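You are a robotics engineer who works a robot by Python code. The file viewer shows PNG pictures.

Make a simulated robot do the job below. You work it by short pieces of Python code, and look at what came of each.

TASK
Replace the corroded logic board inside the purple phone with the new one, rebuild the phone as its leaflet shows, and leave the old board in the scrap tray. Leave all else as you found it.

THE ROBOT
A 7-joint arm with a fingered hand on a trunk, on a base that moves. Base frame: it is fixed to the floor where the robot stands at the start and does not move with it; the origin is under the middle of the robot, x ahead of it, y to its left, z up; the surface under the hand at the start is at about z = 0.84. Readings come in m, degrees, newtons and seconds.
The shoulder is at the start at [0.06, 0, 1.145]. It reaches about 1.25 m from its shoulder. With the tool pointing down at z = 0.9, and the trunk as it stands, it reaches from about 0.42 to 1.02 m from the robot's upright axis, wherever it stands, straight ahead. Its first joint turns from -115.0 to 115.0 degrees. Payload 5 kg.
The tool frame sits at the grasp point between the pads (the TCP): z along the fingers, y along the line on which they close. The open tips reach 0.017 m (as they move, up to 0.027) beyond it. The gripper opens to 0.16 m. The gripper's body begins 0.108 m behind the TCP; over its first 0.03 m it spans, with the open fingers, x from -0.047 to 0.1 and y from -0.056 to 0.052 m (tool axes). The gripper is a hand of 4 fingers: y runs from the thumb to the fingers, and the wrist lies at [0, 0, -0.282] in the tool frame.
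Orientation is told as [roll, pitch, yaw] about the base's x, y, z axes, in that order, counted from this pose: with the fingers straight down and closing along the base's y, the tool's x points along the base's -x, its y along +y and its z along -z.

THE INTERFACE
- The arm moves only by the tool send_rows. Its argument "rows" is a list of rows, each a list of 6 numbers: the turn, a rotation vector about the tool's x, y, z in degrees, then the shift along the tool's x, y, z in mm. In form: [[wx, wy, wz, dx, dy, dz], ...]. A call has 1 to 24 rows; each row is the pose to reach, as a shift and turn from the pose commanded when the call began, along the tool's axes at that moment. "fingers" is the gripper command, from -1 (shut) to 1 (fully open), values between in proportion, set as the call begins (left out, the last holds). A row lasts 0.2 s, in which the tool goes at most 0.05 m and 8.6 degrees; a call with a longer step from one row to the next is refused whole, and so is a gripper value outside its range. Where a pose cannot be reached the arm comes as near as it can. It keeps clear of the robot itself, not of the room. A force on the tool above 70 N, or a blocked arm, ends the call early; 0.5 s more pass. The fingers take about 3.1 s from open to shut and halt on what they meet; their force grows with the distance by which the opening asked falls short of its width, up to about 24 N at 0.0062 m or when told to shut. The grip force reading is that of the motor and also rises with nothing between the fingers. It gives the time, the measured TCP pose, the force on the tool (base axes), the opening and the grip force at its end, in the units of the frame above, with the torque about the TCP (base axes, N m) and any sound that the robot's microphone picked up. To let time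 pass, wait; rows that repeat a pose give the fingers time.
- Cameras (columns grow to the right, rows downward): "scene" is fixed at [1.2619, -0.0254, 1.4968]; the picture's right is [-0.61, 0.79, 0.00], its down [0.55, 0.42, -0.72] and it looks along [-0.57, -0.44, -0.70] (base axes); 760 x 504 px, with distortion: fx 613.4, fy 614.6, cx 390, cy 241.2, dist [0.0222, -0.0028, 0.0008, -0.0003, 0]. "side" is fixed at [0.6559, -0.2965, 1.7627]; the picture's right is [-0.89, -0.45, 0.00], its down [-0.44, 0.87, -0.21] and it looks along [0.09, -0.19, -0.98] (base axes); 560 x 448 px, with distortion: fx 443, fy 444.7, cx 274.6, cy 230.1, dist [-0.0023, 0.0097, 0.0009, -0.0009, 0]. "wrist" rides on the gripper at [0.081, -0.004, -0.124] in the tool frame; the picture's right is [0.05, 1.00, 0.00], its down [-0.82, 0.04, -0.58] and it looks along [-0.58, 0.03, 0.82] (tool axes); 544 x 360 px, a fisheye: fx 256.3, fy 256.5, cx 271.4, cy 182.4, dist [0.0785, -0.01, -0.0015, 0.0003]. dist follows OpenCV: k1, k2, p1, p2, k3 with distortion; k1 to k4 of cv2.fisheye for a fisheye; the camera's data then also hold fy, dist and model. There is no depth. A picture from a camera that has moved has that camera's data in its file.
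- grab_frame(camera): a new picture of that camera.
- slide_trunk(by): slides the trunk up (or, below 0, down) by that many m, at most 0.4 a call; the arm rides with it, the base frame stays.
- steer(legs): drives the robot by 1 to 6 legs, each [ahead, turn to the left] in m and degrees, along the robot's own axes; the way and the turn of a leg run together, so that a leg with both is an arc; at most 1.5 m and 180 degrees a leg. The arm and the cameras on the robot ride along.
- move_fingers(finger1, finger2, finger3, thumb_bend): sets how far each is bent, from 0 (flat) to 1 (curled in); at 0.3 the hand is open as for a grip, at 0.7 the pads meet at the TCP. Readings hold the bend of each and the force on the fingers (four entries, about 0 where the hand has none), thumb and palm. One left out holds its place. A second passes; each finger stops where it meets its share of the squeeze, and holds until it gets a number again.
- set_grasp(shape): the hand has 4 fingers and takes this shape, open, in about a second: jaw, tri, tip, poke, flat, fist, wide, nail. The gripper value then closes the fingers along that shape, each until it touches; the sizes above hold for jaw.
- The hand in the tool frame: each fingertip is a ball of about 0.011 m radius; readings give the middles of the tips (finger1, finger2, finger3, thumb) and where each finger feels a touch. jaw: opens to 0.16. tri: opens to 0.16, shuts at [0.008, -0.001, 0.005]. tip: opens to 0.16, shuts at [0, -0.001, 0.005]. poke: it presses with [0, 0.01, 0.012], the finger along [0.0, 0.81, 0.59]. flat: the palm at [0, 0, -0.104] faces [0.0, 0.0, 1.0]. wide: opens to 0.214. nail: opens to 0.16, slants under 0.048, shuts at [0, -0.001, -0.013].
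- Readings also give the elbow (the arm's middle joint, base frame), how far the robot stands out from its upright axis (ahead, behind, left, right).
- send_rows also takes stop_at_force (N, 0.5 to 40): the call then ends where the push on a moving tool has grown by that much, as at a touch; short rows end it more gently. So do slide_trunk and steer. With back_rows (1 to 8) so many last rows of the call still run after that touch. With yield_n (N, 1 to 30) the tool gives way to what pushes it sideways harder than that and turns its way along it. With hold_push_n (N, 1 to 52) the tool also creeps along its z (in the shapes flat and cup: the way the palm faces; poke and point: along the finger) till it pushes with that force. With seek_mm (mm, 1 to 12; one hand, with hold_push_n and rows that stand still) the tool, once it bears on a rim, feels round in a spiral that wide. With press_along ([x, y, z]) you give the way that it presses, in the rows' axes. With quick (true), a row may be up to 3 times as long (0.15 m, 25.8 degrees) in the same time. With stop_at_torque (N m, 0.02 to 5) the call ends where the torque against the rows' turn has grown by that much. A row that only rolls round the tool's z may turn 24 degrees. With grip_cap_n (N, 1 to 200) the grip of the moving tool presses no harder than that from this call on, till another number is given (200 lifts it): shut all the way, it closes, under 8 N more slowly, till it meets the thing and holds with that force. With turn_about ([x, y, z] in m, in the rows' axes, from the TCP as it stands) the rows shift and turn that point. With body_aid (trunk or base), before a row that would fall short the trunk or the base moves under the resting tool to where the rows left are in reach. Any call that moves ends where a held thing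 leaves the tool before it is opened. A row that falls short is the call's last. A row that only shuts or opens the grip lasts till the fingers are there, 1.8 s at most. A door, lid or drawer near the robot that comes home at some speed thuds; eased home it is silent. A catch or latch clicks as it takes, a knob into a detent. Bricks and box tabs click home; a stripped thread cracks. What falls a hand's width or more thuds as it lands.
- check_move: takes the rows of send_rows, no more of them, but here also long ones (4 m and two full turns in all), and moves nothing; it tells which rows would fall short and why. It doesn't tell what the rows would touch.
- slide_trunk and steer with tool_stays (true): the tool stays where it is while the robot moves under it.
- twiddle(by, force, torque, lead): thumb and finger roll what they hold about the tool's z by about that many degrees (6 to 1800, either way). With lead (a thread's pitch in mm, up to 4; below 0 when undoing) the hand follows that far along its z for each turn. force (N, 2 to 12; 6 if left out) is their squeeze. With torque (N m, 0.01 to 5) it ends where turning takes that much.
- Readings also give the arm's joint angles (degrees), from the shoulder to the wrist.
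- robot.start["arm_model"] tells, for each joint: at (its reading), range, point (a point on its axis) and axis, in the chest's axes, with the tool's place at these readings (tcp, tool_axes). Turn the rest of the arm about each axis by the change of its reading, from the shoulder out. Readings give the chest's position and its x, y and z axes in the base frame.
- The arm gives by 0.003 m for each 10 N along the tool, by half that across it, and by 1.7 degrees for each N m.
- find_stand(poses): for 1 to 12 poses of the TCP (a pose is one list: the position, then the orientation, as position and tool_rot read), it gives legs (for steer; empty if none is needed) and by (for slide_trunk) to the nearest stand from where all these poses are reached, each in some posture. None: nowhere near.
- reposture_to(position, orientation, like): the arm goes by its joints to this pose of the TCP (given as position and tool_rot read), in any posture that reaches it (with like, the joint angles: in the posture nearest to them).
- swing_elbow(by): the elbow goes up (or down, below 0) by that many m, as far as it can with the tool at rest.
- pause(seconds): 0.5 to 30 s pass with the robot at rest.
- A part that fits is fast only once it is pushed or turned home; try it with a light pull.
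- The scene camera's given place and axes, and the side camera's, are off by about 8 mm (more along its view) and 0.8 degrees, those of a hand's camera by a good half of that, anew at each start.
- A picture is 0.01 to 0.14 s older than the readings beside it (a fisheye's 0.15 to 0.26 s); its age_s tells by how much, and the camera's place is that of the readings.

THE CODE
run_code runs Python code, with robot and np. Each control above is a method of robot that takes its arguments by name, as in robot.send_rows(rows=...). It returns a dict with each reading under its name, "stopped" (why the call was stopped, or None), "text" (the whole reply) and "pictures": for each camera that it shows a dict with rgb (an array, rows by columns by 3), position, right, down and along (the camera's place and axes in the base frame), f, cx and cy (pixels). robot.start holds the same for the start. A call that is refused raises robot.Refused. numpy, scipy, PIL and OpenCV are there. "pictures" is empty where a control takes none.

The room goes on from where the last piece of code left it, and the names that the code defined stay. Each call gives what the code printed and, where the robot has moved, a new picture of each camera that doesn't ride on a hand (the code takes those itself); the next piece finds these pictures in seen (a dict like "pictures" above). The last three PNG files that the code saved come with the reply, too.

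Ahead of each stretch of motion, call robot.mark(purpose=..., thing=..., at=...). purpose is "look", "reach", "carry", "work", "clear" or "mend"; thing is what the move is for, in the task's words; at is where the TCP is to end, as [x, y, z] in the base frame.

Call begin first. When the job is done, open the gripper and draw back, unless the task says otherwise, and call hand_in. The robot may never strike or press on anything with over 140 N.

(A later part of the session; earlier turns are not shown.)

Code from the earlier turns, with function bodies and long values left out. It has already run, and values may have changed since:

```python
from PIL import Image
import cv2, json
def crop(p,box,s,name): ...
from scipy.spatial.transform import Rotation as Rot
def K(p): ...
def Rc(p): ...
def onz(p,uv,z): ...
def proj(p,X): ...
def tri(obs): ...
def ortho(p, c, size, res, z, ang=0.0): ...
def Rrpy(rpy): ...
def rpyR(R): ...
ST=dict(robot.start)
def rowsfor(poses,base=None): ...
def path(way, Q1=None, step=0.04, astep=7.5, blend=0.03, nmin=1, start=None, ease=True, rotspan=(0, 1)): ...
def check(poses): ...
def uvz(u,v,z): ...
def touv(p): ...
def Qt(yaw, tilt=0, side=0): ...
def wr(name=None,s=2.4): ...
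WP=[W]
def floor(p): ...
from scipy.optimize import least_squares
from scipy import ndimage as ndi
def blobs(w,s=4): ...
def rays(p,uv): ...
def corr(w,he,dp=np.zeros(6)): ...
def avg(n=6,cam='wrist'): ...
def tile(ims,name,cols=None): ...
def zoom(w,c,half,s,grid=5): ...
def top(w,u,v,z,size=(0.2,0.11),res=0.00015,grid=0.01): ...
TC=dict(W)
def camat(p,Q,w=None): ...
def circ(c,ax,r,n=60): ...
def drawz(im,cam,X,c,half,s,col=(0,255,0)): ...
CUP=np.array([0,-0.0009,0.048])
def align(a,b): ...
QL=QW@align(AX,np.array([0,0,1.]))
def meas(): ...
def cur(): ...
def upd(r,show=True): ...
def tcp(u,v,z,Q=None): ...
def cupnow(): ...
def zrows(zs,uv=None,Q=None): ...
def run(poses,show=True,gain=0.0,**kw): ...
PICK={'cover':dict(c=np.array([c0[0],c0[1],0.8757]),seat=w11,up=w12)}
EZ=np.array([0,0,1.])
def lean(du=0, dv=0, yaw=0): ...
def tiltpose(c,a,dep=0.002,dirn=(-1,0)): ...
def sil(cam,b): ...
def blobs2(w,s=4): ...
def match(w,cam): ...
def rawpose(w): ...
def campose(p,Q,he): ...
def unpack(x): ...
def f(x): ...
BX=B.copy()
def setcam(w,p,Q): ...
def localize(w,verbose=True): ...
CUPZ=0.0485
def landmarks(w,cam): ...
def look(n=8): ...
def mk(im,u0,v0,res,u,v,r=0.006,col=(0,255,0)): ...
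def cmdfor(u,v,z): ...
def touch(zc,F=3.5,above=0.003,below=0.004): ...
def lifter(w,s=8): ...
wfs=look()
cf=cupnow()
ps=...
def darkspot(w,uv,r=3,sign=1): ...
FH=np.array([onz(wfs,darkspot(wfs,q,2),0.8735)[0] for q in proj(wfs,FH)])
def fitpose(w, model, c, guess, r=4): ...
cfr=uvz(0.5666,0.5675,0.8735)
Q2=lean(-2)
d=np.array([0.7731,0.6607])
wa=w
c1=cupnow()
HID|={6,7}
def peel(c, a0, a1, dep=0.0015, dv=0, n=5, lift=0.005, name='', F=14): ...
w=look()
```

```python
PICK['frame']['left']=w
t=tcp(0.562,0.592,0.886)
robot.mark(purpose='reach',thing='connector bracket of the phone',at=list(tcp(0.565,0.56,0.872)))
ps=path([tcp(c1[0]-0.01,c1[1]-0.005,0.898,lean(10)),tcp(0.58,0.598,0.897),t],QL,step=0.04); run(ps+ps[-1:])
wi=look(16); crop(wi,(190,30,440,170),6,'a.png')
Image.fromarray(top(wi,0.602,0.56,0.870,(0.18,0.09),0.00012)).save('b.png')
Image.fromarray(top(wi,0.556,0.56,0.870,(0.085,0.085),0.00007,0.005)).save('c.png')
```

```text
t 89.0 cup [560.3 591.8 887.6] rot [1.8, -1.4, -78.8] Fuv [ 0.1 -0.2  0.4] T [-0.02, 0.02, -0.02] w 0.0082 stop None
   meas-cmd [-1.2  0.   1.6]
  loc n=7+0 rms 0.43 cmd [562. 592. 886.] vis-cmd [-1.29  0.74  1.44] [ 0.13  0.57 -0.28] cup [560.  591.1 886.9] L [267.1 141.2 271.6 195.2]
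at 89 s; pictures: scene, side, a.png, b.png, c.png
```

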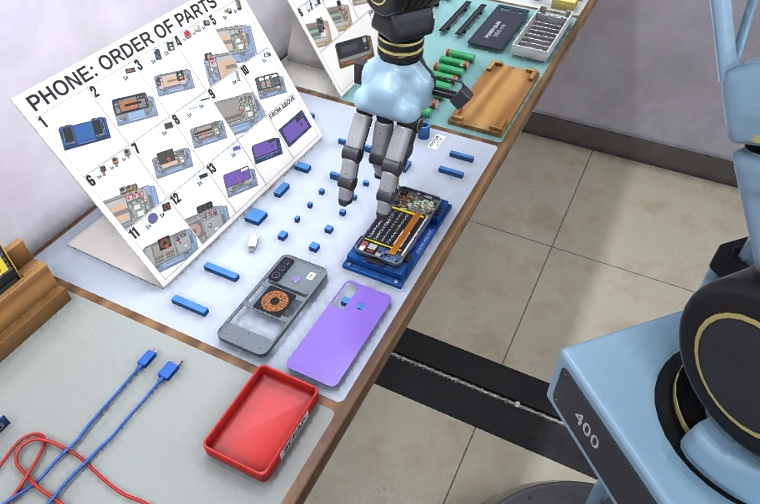

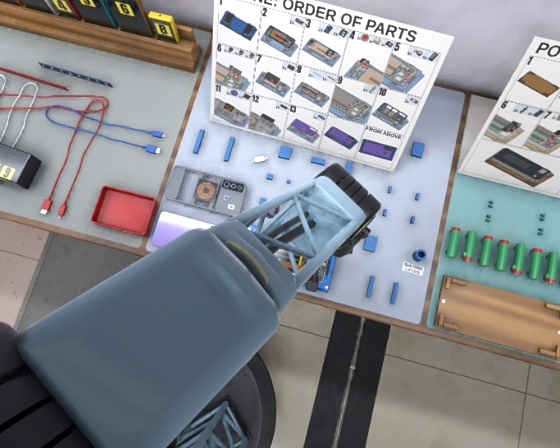

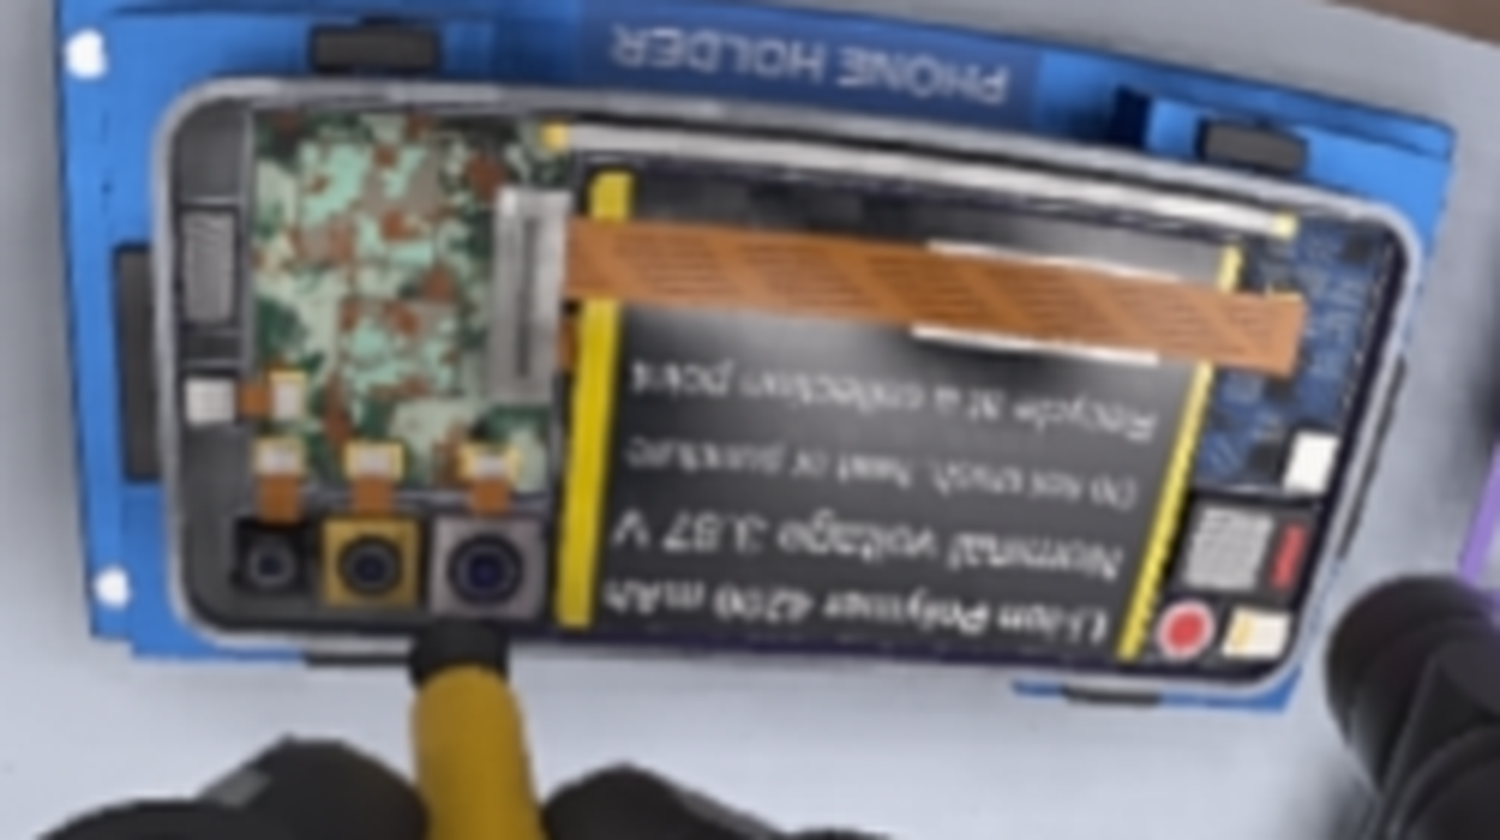

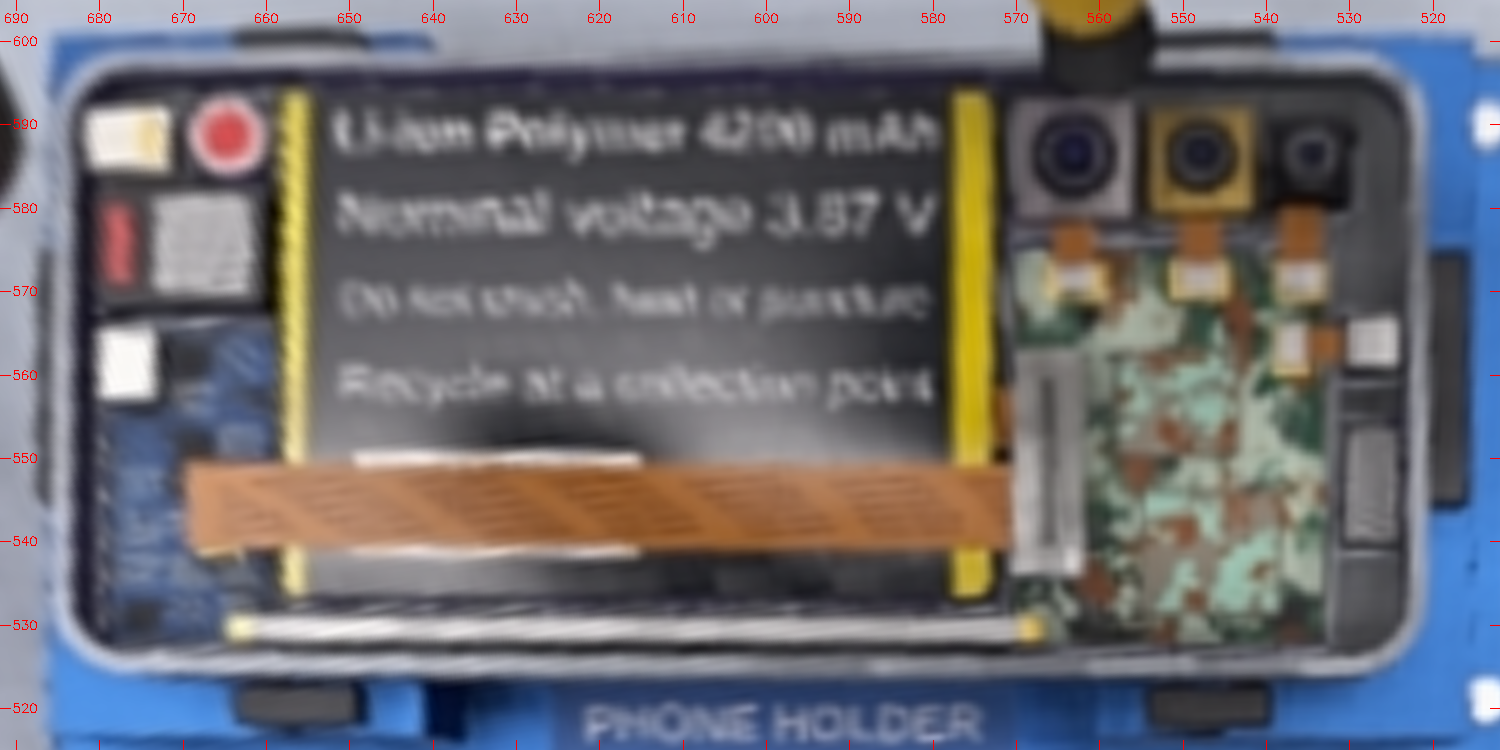

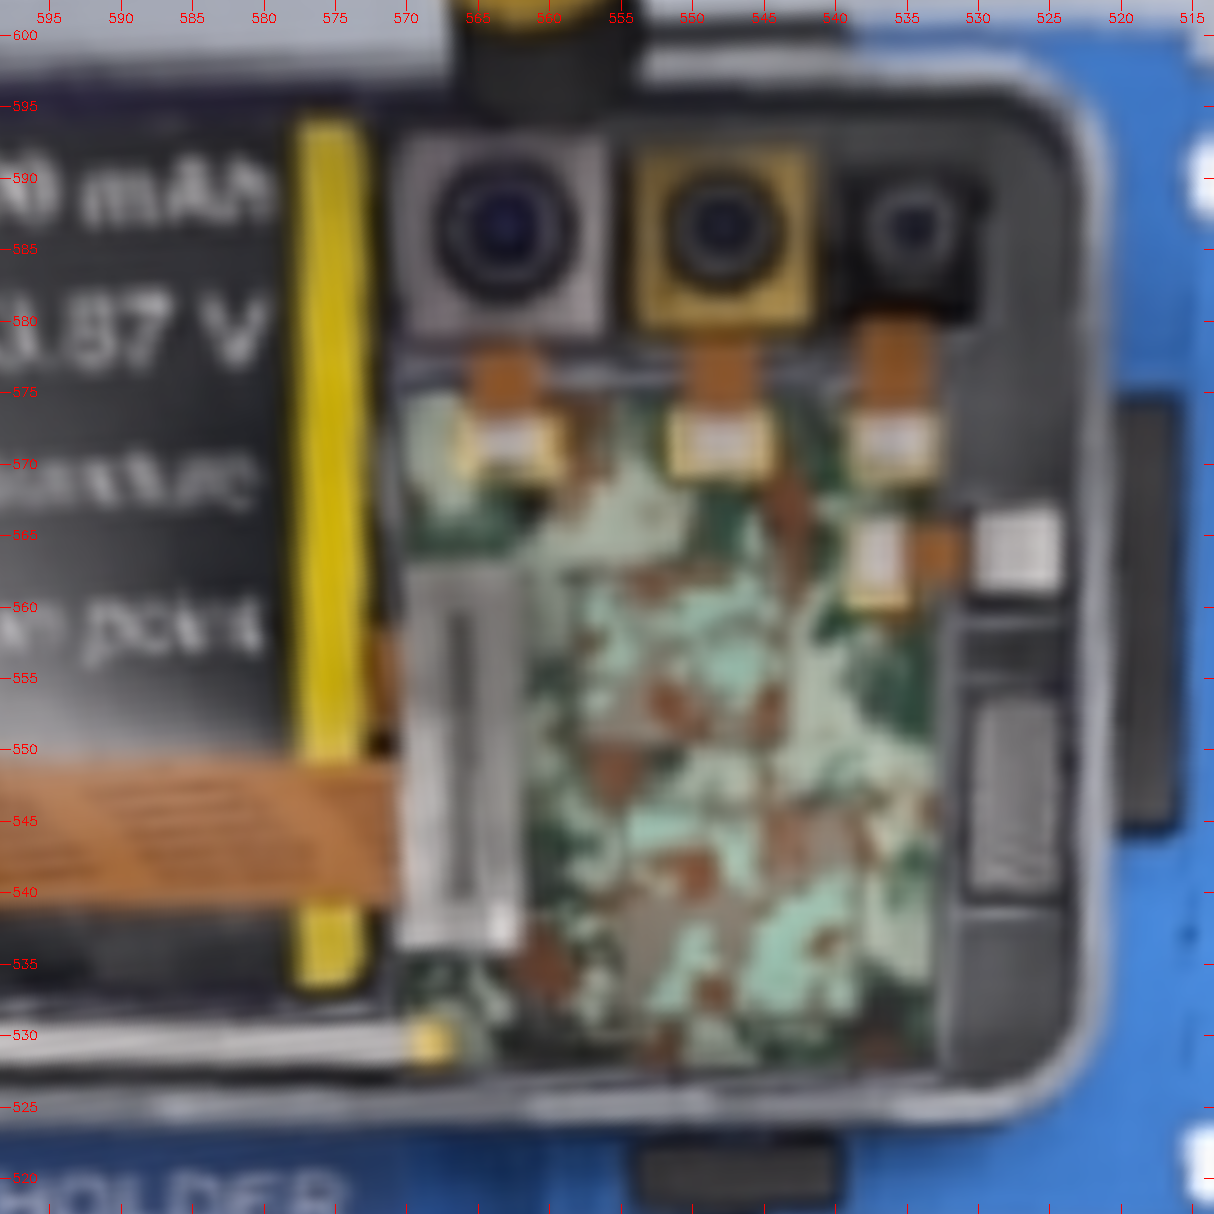

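```python
def axis(w):
    L=w['L']; A=onz(TC,(L[2]-0.3,L[3]-7.3),CUPZ-0.0575)[0]; a=w['cupt']-A; a/=np.linalg.norm(a); n=-touv(w['vis'][1]@a); return np.degrees(n[:2]).round(2),A,a
for j in (8,9,12,21): print(j,axis(localize(WP[j],False)))
print(axis(wi))
Sn=avg(8,'scene'); Dn=avg(8,'side')
wl=PICK['frame']['left']
tile([top(wi,0.602,0.56,0.869,(0.18,0.09),0.00013),top(wl,0.602,0.56,0.869,(0.18,0.09),0.00013)],'a.png',1)
crop(Sn,(345,175,455,275),11,'b.png')
```

```text
8 (array([2.51, 2.67]), array([-0.0028,  0.0015, -0.009 ]), array([ 0.0461, -0.0462,  0.9979]))
9 (array([-0.09,  0.69]), array([-0.003 ,  0.0014, -0.009 ]), array([ 0.0439, -0.0442,  0.9981]))
12 (array([0.81, 1.21]), array([-0.0031,  0.0017, -0.009 ]), array([ 0.0466, -0.051 ,  0.9976]))
21 (array([1.43, 1.2 ]), array([-0.0039,  0.0017, -0.009 ]), array([ 0.0458, -0.0596,  0.9972]))
(array([1.86, 1.14]), array([-0.0009,  0.0021, -0.009 ]), array([ 0.0435, -0.0651,  0.9969]))
at 89 s; pictures: a.png, b.png
```

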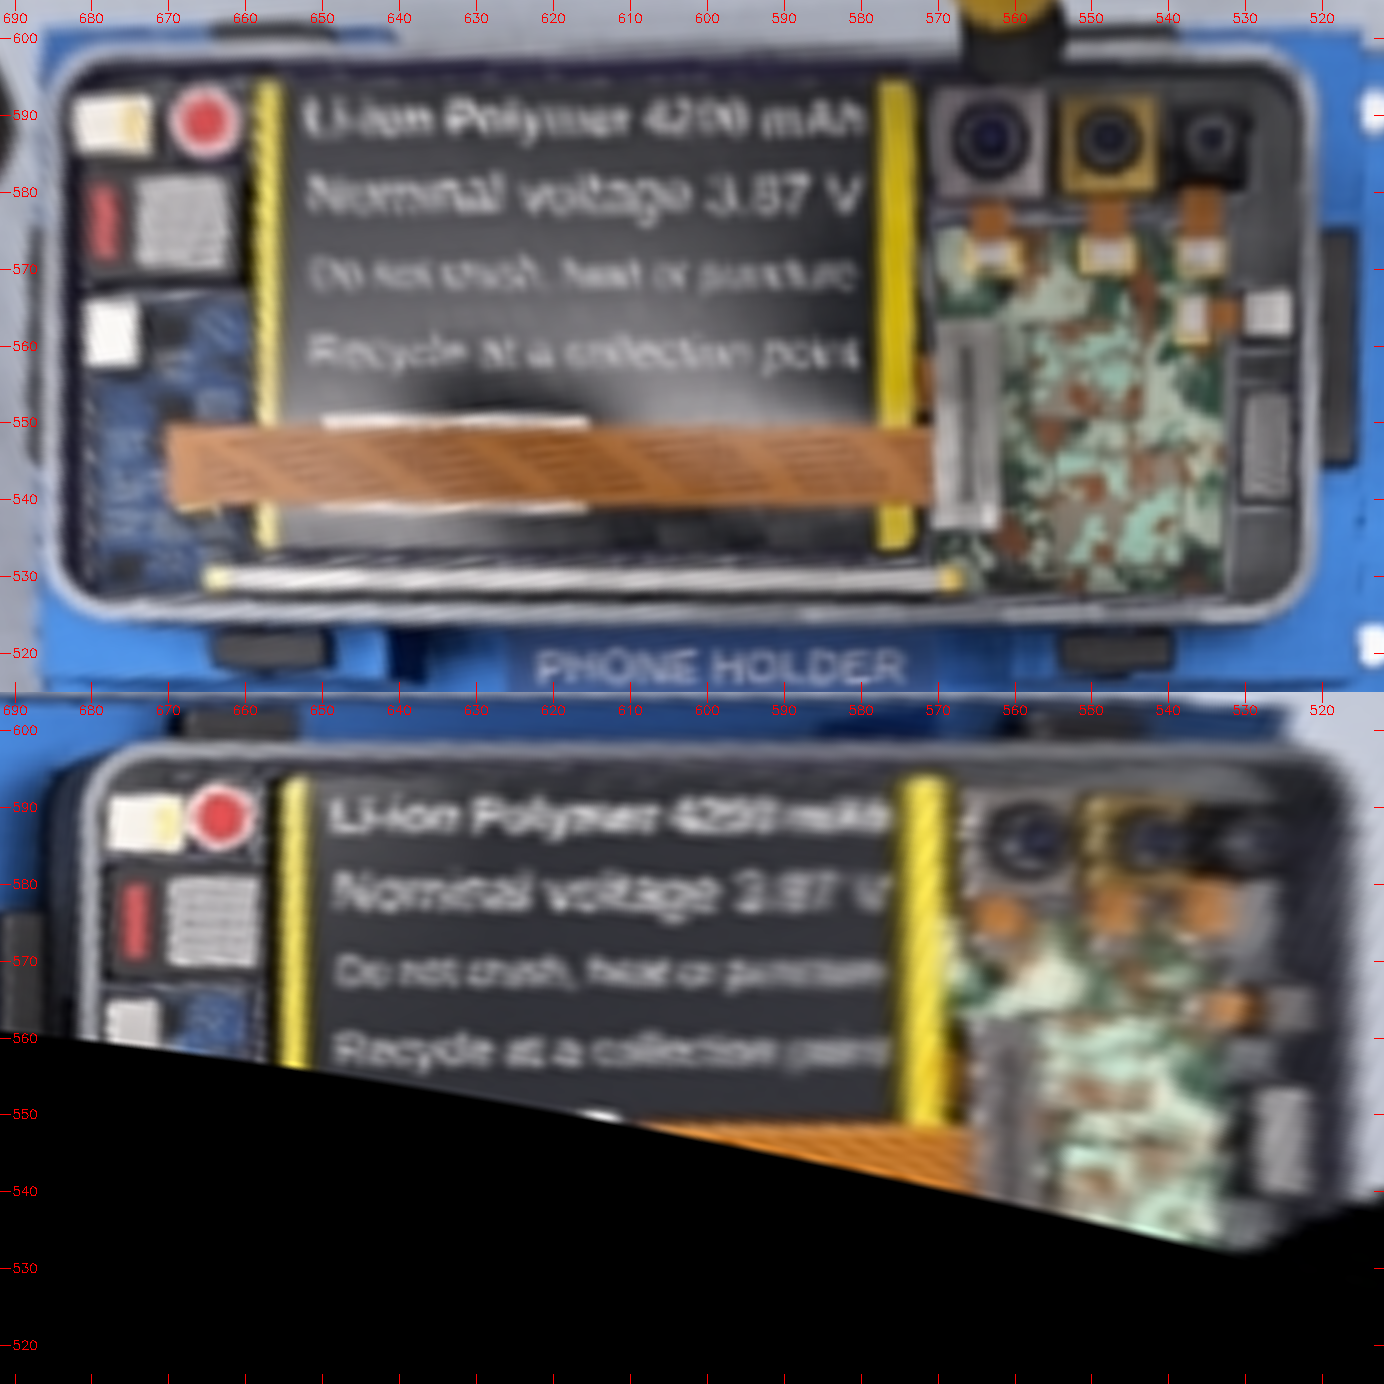

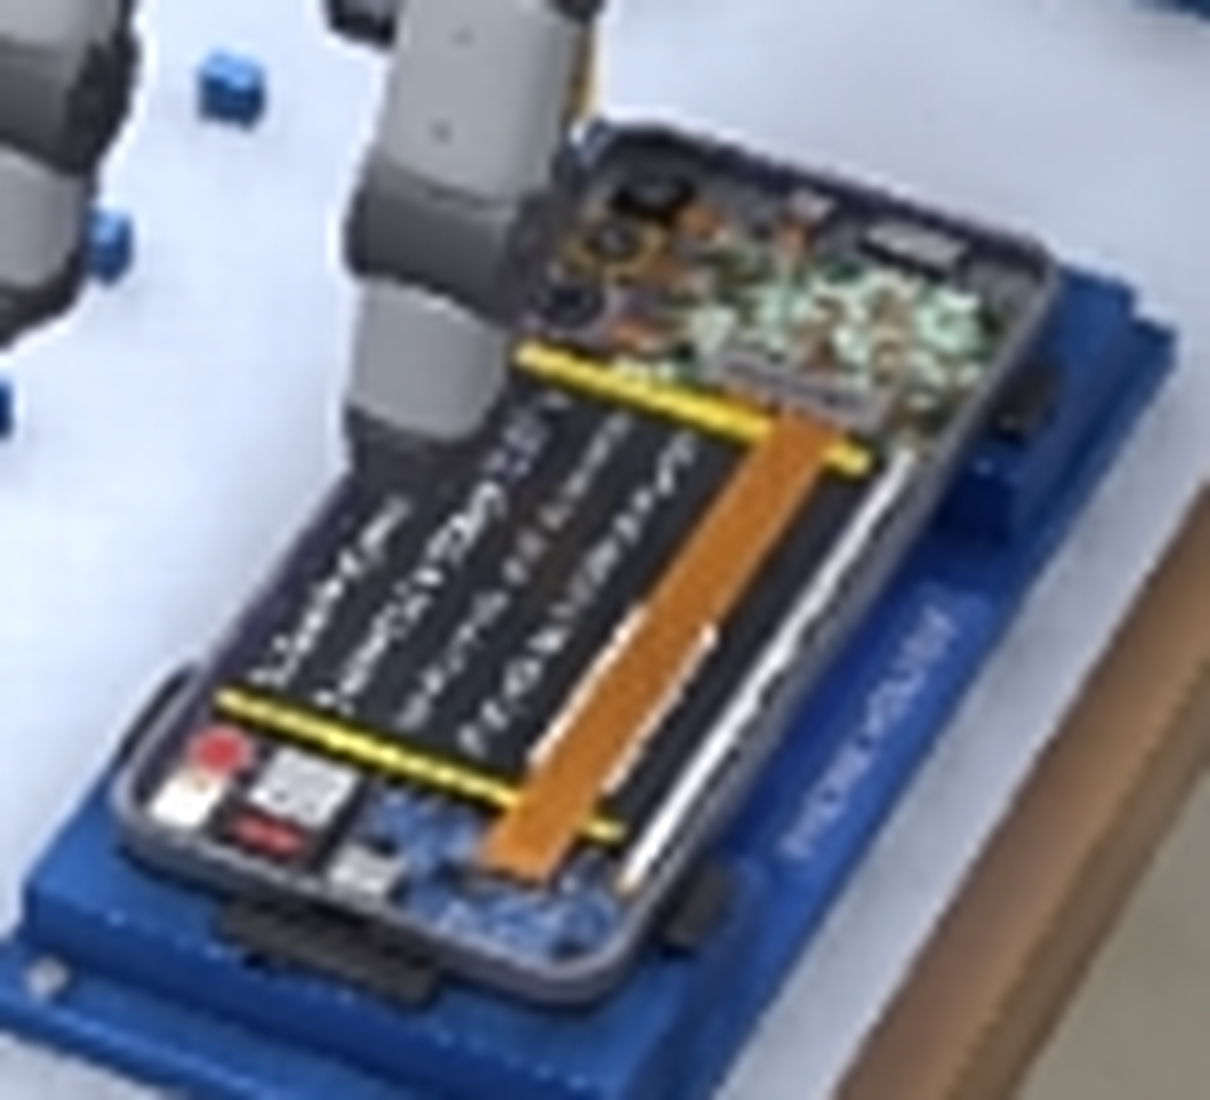

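```python
OFF=wi['cup']-wi['cmd']; QB_=lean(-1.5,-0.7)
def hover(u,v,z,Q,h=0.004,via=None,step=0.02,name='',purpose='reach',dwell=1):
    g=cmdfor(u,v,z); c=cupnow()
    robot.mark(purpose=purpose,thing=name,at=list(tcp(*g,Q)))
    way=[tcp(*q,Q) for q in (via or [])]+[tcp(g[0],g[1],g[2]+h+0.006,Q),tcp(g[0],g[1],g[2]+h,Q)]
    ps=path(way,Q,step=step,blend=0.012,rotspan=(0,0.8)); run(ps+ps[-1:]*dwell)
    return look()
def land(w,u,v,z,Q,F=3.5,below=0.004,dz=0.001):
    # correct by what the hover picture shows, then go down to a touch
    global OFF
    OFF=w['cup']-w['cmd']; g=cmdfor(u,v,z); z0=cupnow()[2]
    zs=np.arange(z0-dz,g[2]-below-1e-6,-dz); return run(zrows(zs,g[:2],Q),stop_at_force=F)
w=hover(0.5662,0.5492,0.8725,QB_,name='connector bracket of the phone'); wh=w
print(axis(w)[0])
land(w,0.5662,0.5492,0.8725,QB_); ws=look(); cb=cupnow()
tile([top(wh,0.56,0.555,0.8725,(0.06,0.06),0.00009,0.005),top(ws,0.56,0.555,0.8725,(0.06,0.06),0.00009,0.005)],'a.png')
```

```text
t 90.2 cup [567.4 549.8 876.9] rot [3.5, -2.1, -78.9] Fuv [ 0.1  1.2 -0.7] T [-0.05, 0.03, 0.03] w 0.0082 stop None
   meas-cmd [-0.5 -0.1  1.3]
  loc n=9+0 rms 0.61 cmd [568.2 550.1 875.6] vis-cmd [-0.58  2.05  1.36] [ 0.11  0.4  -0.25] cup [567.6 550.6 876.4] L [268.  141.3 271.5 195.2]
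[-0.55  0.31]
t 92.1 cup [564.5 548.5 870.8] rot [3.5, -2.1, -78.9] Fuv [1.4 0.5 2.3] T [0.02, -0.02, 0.0] w 0.0082 stop None
   meas-cmd [-2.1 -0.1  1.5]
  loc n=10+0 rms 0.65 cmd [566.8 548.7 868.6] vis-cmd [-1.48  0.34  2.83] [ 0.1   0.46 -0.31] cup [565.8 547.8 870.9] L [268.7 141.7 271.3 195.3]
at 92 s; pictures: scene, side, a.png
```

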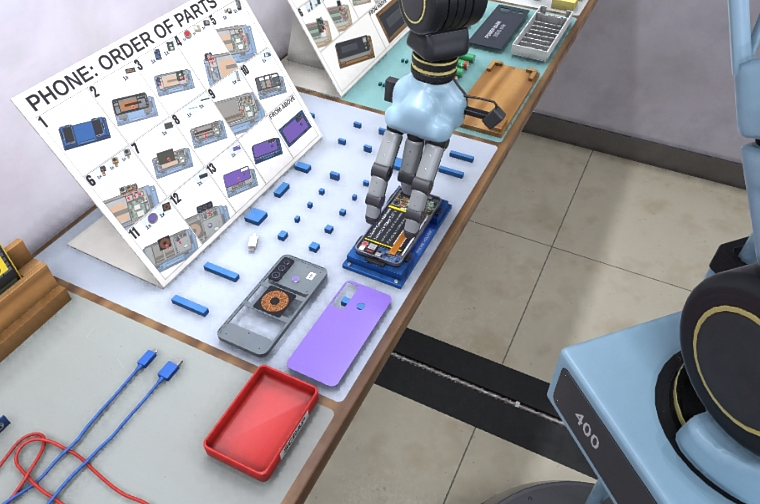

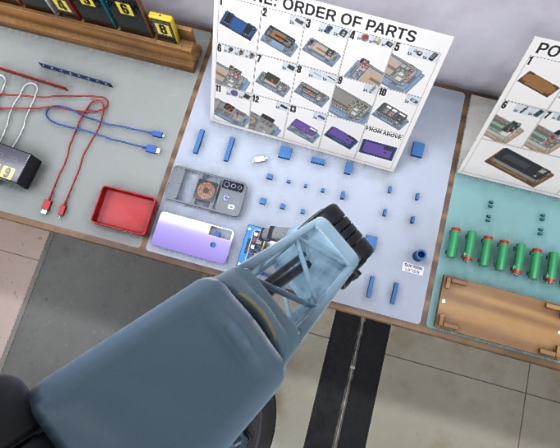

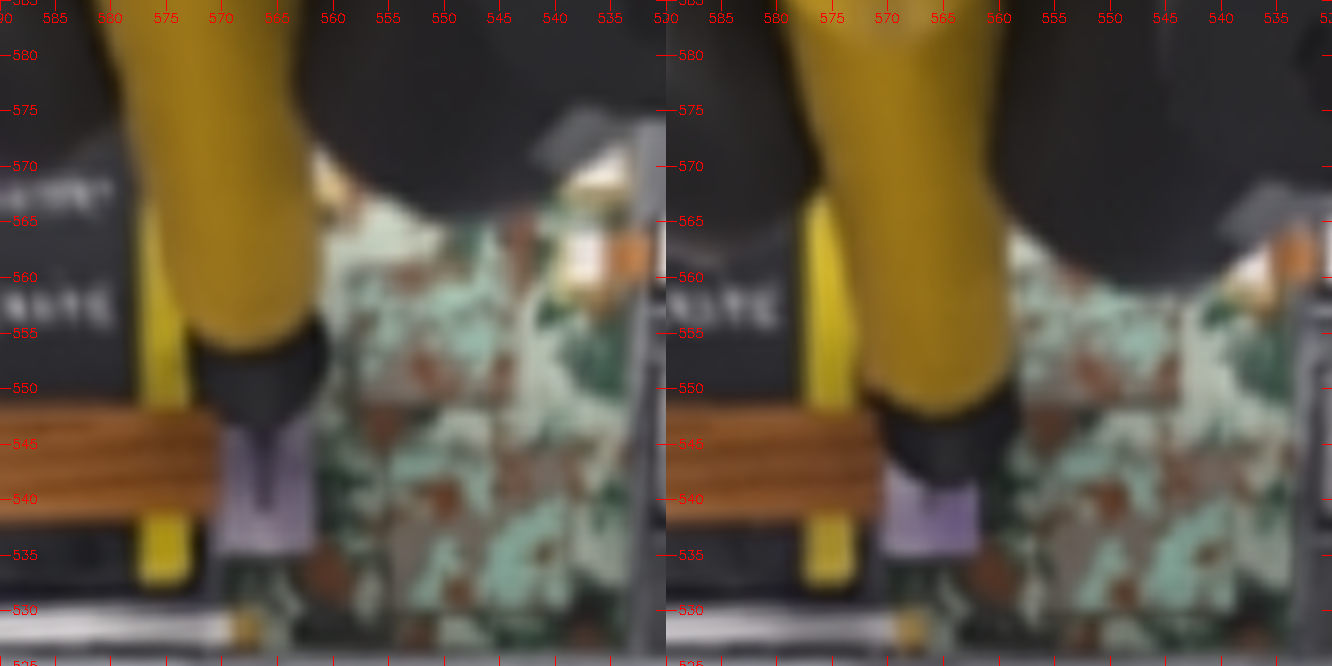

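```python
_lif0=lifter
def lifter(w):
    L=_lif0(w); g=w['rgb'].astype(float); y=g[...,0]+0.5*g[...,1]-g[...,2]; x0=L[0]; y0=L[1]
    for it in range(3):
        xs=x0+np.linspace(-4.5,4.5,19); ys=[]
        for x in xs:
            yc=y0+7.2-7.2*np.sqrt(1-((x-x0)/8.5)**2); t=yc+np.linspace(-3,3,61); pr=ndi.map_coordinates(y,[t,np.full_like(t,x)],order=3)
            h=(pr[:8].mean()+pr[-8:].mean())/2; k=np.nonzero(pr<h)[0]; k=min(k[-1],59) if len(k) else 30; ys.append(t[k]+0.1*np.clip((h-pr[k])/(pr[k+1]-pr[k]+1e-9),0,1))
        s=least_squares(lambda q:q[1]+7.2-7.2*np.sqrt(np.clip(1-((xs-q[0])/8.5)**2,0,1))-ys,[x0,y0],loss='soft_l1',f_scale=0.1); x0,y0=s.x
    return np.array([x0,y0,L[2],L[3]])
for j in list(range(8,len(WP),3))+[len(WP)-2,len(WP)-1]: print(j,lifter(WP[j]).round(2),_lif0(WP[j]).round(2)[:2])
robot.mark(purpose='work',thing='connector bracket of the phone',at=list(tcp(cb[0],cb[1],cb[2]+0.008,QB_)))
run(zrows(cb[2]+np.array([-0.001,-0.001,0.001,0.002,0.003,0.004,0.005,0.006,0.007,0.008,0.008]),Q=QB_))
w=look(); print(ST['finger forces'],ST['touch'])
tile([zoom(ws,(266,135),40,8),zoom(w,(266,135),40,8)],'a.png')
```

```text
8 [267.69 142.99 270.34 197.81] [267.65 143.31]
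11 [268.17 142.88 270.21 197.94] [267.88 143.44]
14 [267.65 143.51 270.62 198.81] [267.45 143.94]
17 [267.93 143.35 270.77 199.56] [267.95 143.81]
20 [266.83 144.1  271.22 199.56] [267.04 144.56]
23 [267.11 144.28 270.63 199.31] [266.85 144.56]
26 [267.6  144.9  270.41 199.69] [267.82 145.44]
29 [268.03 141.54 270.43 196.31] [268.52 142.19]
32 [268.4  141.68 271.13 196.31] [268.22 142.19]
35 [267.45 141.41 271.52 195.56] [267.27 142.06]
38 [267.34 140.73 271.57 195.19] [267.09 141.19]
39 [267.45 140.73 271.49 195.19] [268.04 141.31]
40 [267.7  141.05 271.26 195.31] [268.66 141.69]
t 94.5 cup [566.3 549.  877.8] rot [3.5, -2.1, -78.9] Fuv [ 0.  -0.2 -1.5] T [0.0, 0.02, -0.01] w 0.0082 stop None
   meas-cmd [-0.1  0.5  1.2]
  loc n=10+0 rms 0.83 cmd [566.8 548.7 876.6] vis-cmd [-1.28  0.63  1.27] [ 0.11  0.46 -0.27] cup [565.3 547.3 877.3] L [267.7 140.7 271.4 195.2]
[0.0, 14.7, 0.0, 0.1, 14.7, 0.0] [None, [0.0023, 0.0066, 0.0055], None, [0.0025, -0.0054, 0.0038]]
at 95 s; pictures: scene, side, a.png
```

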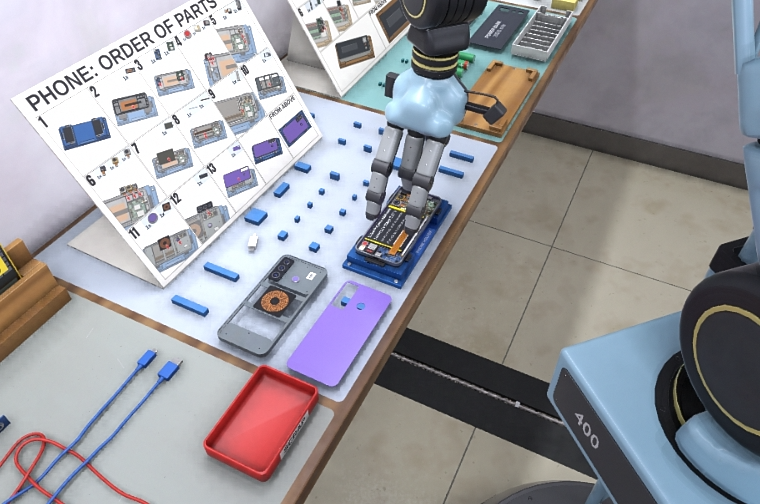

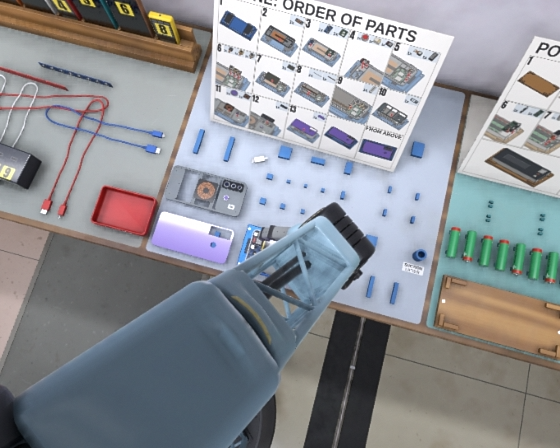

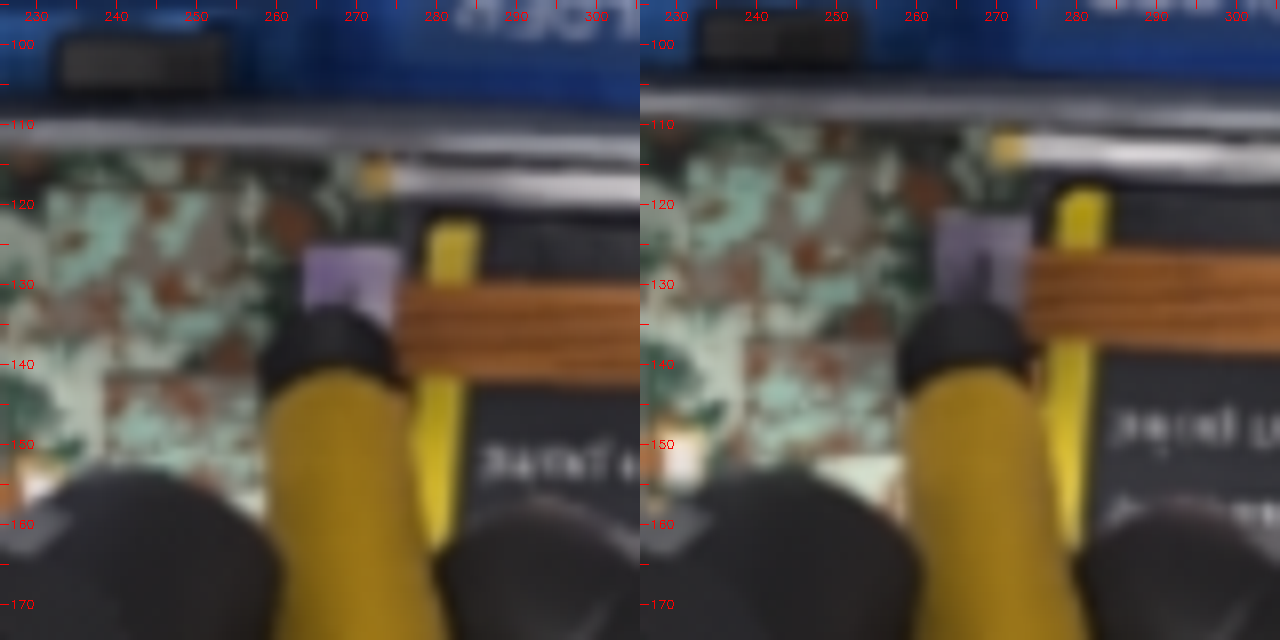

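```python
robot.mark(purpose='mend',thing='connector bracket of the phone',at=list(tcp(cb[0]+0.0014,cb[1]+0.001,cb[2],QB_)))
uv=cb[:2]+[0.0014,0.001]
run(zrows(cb[2]+np.array([0.005,0.0025,0.001,0,-0.001,-0.002,-0.002,-0.002]),uv,QB_)); ws=look()
run(zrows(cb[2]+np.array([0,0.0015,0.003,0.003,0.003]),uv,QB_)); w=look()
tile([zoom(ws,(266,135),40,8),zoom(w,(266,135),40,8)],'a.png')
```

```text
t 96.2 cup [565.7 549.4 870.3] rot [3.4, -2.1, -78.8] Fuv [0.5 1.5 6.4] T [0.03, -0.03, 0.02] w 0.0083 stop None
   >> mean force: [0.4, -0.48, 7.58]
   meas-cmd [-2.1 -0.3  1.8]
  loc n=10+0 rms 0.73 cmd [568.2 549.7 866.6] vis-cmd [-2.03  1.07  4.05] [ 0.09  0.48 -0.31] cup [566.  548.3 870.1] L [267.9 140.2 271.5 196.4]
t 97.4 cup [567.8 550.4 874.2] rot [3.5, -2.0, -78.9] Fuv [0.6 0.1 0.6] T [-0.02, -0.07, 0.02] w 0.0083 stop None
   >> mean force: [0.04, 0.24, -0.32]
   meas-cmd [-0.1  1.   2.6]
  loc n=9+0 rms 0.67 cmd [568.2 549.7 871.6] vis-cmd [-1.46  0.85  0.93] [ 0.18  0.45 -0.31] cup [566.4 548.5 872. ] L [267.6 140.6 271.6 195.2]
at 97 s; pictures: scene, side, a.png
```

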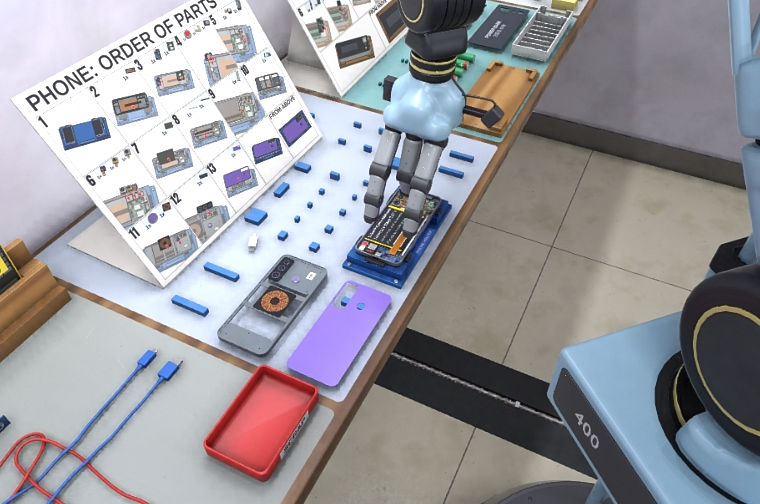

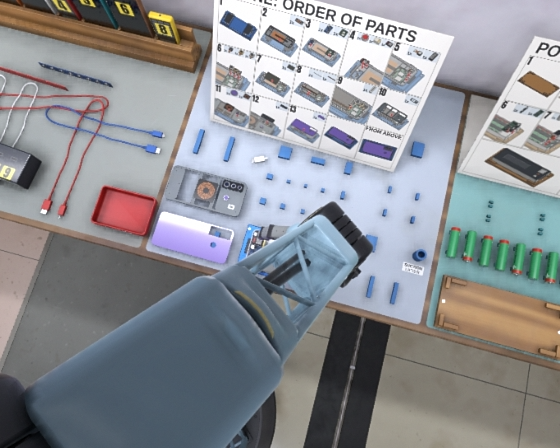

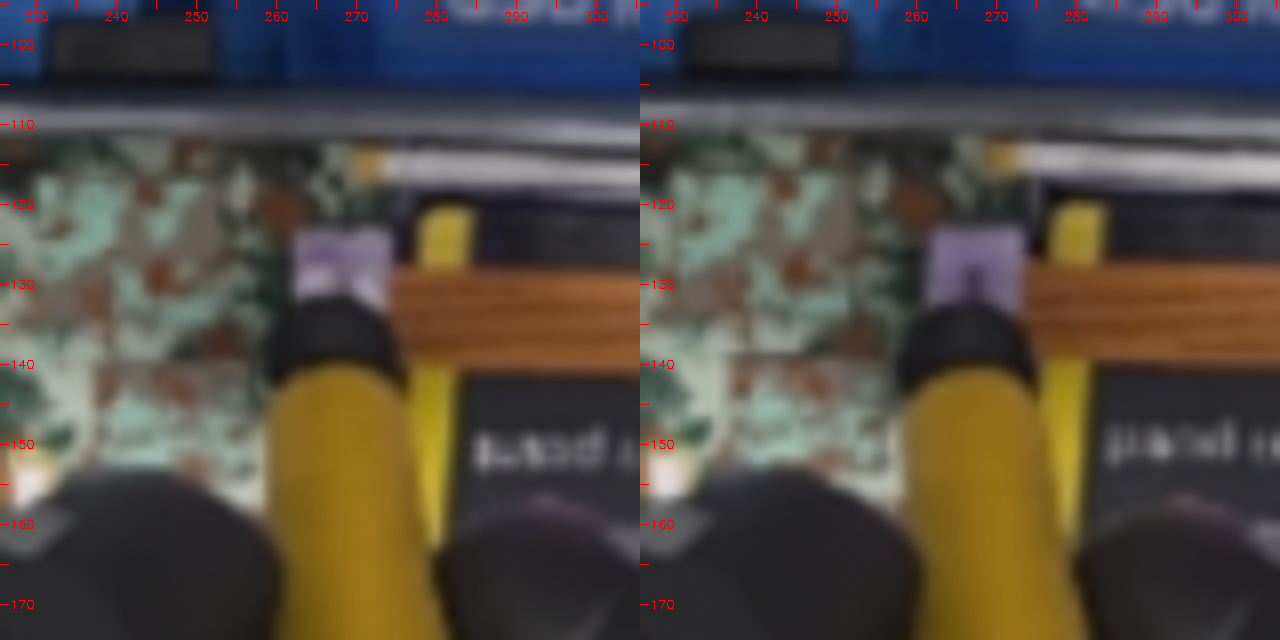

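```python
def localize(w,verbose=True,held=True):
    p,Q=rawpose(w); M=match(w,camat(p,Q)); M=np.array([m for m in M if int(m[0]) not in HID]).reshape(-1,4)
    extra=landmarks(w,camat(p,Q))
    def f(x):
        cam=camat(p+x[:3],Rot.from_rotvec(x[3:]).as_matrix()@Q); r=[]
        for m in M:
            q,_=sil(cam,BX[int(m[0])]); r+=[(q[0]-m[1])/0.12,(q[1]-m[2])/0.12]
        for X,uv in extra: r+=list((proj(cam,X)[0]-uv)/0.15)
        return np.r_[r,x[:3]/0.001,x[3:]/0.0015]
    s=least_squares(f,np.zeros(6),loss='soft_l1',x_scale=0.001); pv,Qv=p+s.x[:3],Rot.from_rotvec(s.x[3:]).as_matrix()@Q
    setcam(w,pv,Qv); pc,Qc=w['tcp']; w['off']=touv(pv+Qv@CUP-pc-Qc@CUP); w['cmd']=touv(pc+Qc@CUP); ex=''
    if held and HELD:
        L=lifter(w); w['L']=L; w['cupt']=onz(TC,(L[0]-0.7,L[1]-1.35),CUPZ)[0]; w['cup']=touv(pv+Qv@w['cupt']); ex=('cup',(w['cup']*1000).round(1),'L',L.round(1))
    if verbose: print('  loc n=%d+%d rms %.2f'%(len(M),len(extra),np.sqrt(np.mean(s.fun[:-6]**2)) if len(s.fun)>6 else 0),'cmd',(w['cmd']*1000).round(1),'vis-cmd',(w['off']*1000).round(2),Rot.from_matrix(Qv@Qc.T).as_rotvec(degrees=True).round(2),*ex)
    return w
HELD=True
X,res=tri([(WP[8],(269.4,131.3)),(WP[0],(178.5,99.3)),(WP[4],(61.9,155)),(WP[5],(267,123.5))]); HOL=touv(X); print(HOL,res)
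OFF=w['cup']-w['cmd']; OFF[2]=0.0005
w=hover(HOL[0],HOL[1],HOL[2],QB_,h=0.012,via=[(0.565,0.553,0.895),(0.36,0.628,0.897)],step=0.04,name='suction lifter',purpose='carry')
im=top(w,HOL[0],HOL[1],HOL[2],(0.05,0.05),0.00006,0.005); mk(im,HOL[0],HOL[1],0.00006,*HOL[:2],r=0.007);mk(im,HOL[0],HOL[1],0.00006,*HOL[:2],r=0.0105); Image.fromarray(im).save('a.png'); print(axis(w)[0])
```

```text
[0.3402 0.6347 0.8687] [array([-0.4,  0.5]), array([0.6, 0.2]), array([ 0.1, -0. ]), array([-0.3,  0.2])]
t 100.1 cup [341.2 635.9 883. ] rot [3.6, -1.9, -78.8] Fuv [0.7 0.6 0.5] T [0.01, 0.03, -0.01] w 0.0083 stop None
   meas-cmd [-0.5  0.3  2.8]
  loc n=8+0 rms 0.53 cmd [342.  635.9 880.2] vis-cmd [-1.29 -0.55  2.73] [ 0.31  0.27 -0.29] cup [340.2 633.5 882.3] L [267.5 140.5 271.6 195.2]
[-0.09  0.8 ]
at 100 s; pictures: scene, side, a.png
```

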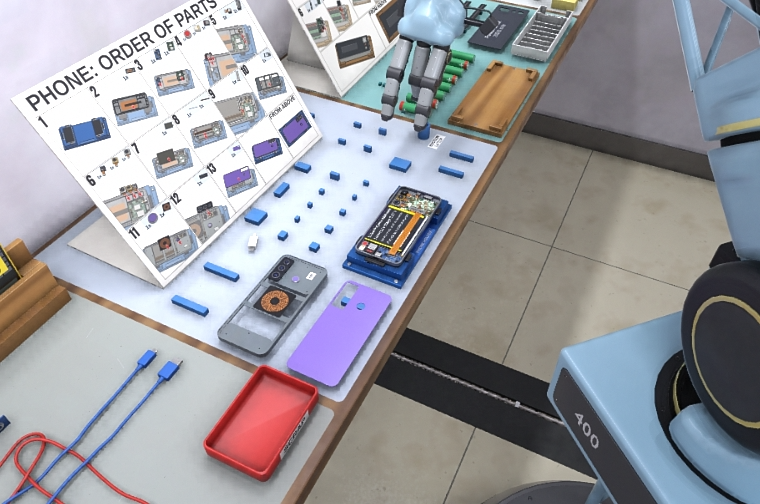

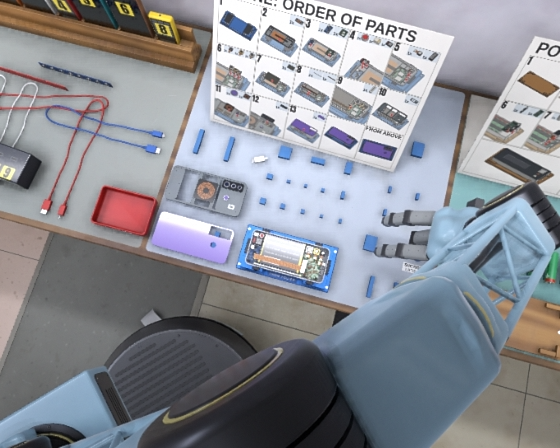

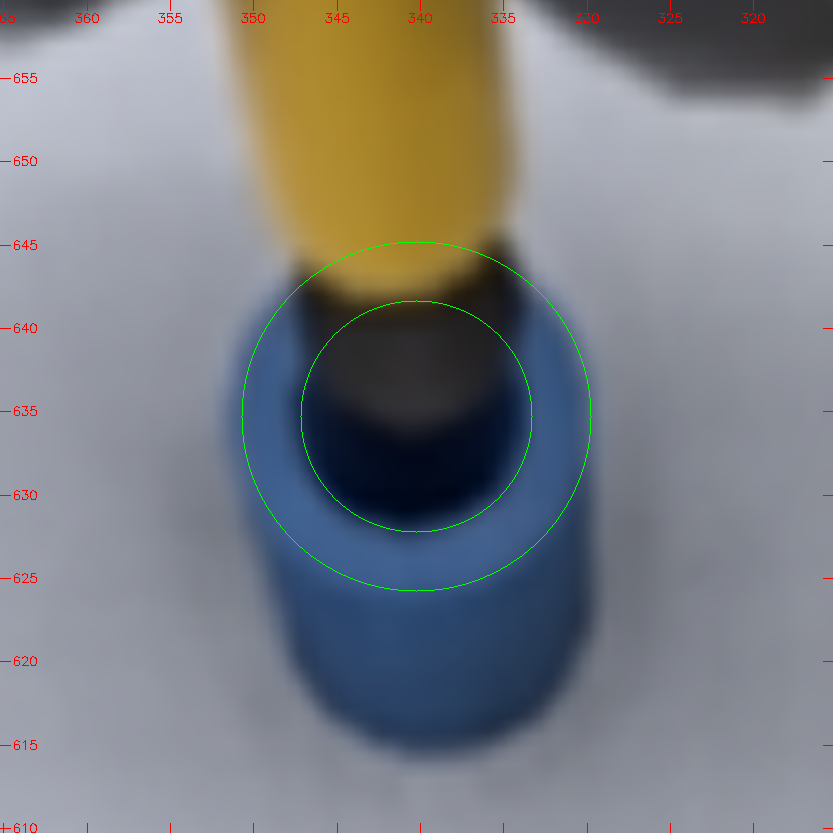

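```python
OFF=w['cup']-w['cmd']; g=cmdfor(0.3407,0.6347,0.8442)
robot.mark(purpose='carry',thing='suction lifter',at=list(tcp(*g,QB_)))
zs=g[2]+np.array([0.033,0.028,0.025,0.022,0.018,0.013,0.008,0.004,0.002,0.001,0])
r=run(zrows(zs,g[:2],QB_),stop_at_force=3); w=look(); print(ST['finger forces'])
if w['cup'][2]<0.849:
    c=cupnow(); LIFT=dict(c=c.copy(),Q=QB_,pic=w)
    robot.mark(purpose='clear',thing='suction lifter',at=list(tcp(c[0],c[1],0.895,QB_)))
    HELD=False
    run(zrows([c[2]]*3+[c[2]+d for d in (0.006,0.018,0.032,0.044,0.05)],Q=QB_),fingers=-0.65)
    wlf=look()
    upd(robot.set_grasp(shape='nail')); print(ST['fingertips'],ST['bend'])
    w=look(); tile([crop(wlf,(70,60,470,260),3,'a.png'),crop(w,(70,60,470,260),3,'a.png')],'a.png',1)
```

```text
t 101.8 cup [340.3 635.9 867.3] rot [3.4, -2.1, -78.7] Fuv [0.4 0.1 1.7] T [-0.04, -0.03, -0.03] w 0.0083 stop stopped in row 6: the force on the tool changed by as much as was asked; the commanded pose now lies on the row's line, as far along as the tool got
   >> stopped in row 6: the force on the tool changed by as much as was asked; the commanded pose now lies on the row's line, as far along as the tool got
  loc n=8+0 rms 0.43 cmd [342.5 637.1 867.3] vis-cmd [-2.21 -0.83 -0.44] [ 0.13  0.46 -0.28] cup [339.8 634.4 866.3] L [267.6 140.5 271.7 195.4]
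[0.0, 15.5, 0.1, 0.1, 15.7, 0.1]
at 102 s; pictures: scene, side
```

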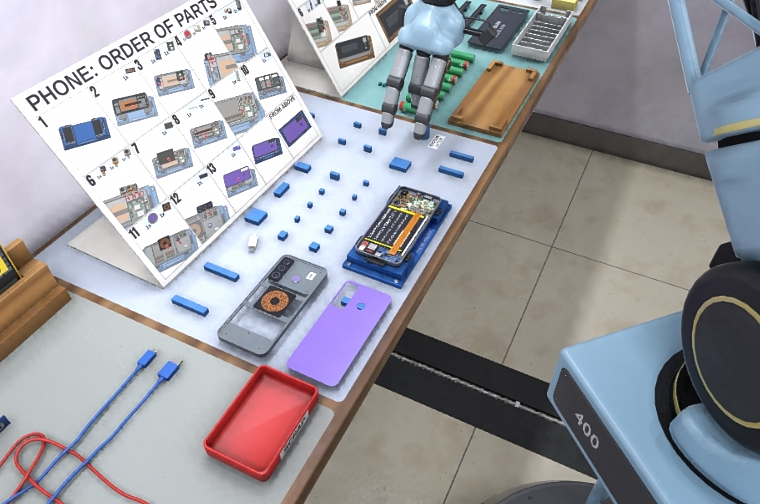

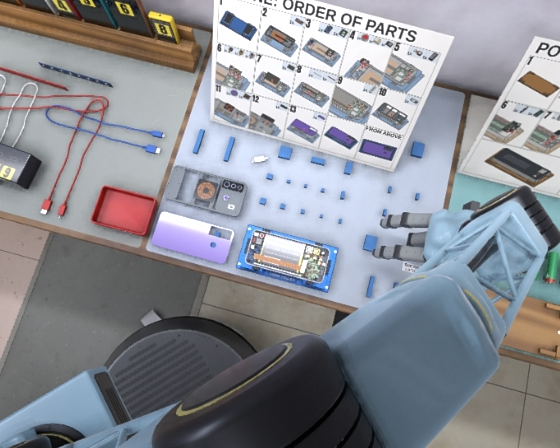

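```python
im=top(w,HOL[0],HOL[1],0.8675,(0.04,0.04),0.00005,0.005); mk(im,HOL[0],HOL[1],0.00005,*w['cup'][:2],r=0.006); 
im2=top(WP[-2],HOL[0],HOL[1],0.8675,(0.04,0.04),0.00005,0.005);mk(im2,HOL[0],HOL[1],0.00005,0.3407,0.6352,r=0.0066)
tile([im,im2],'a.png')
```

```text
at 102 s; pictures: a.png
```

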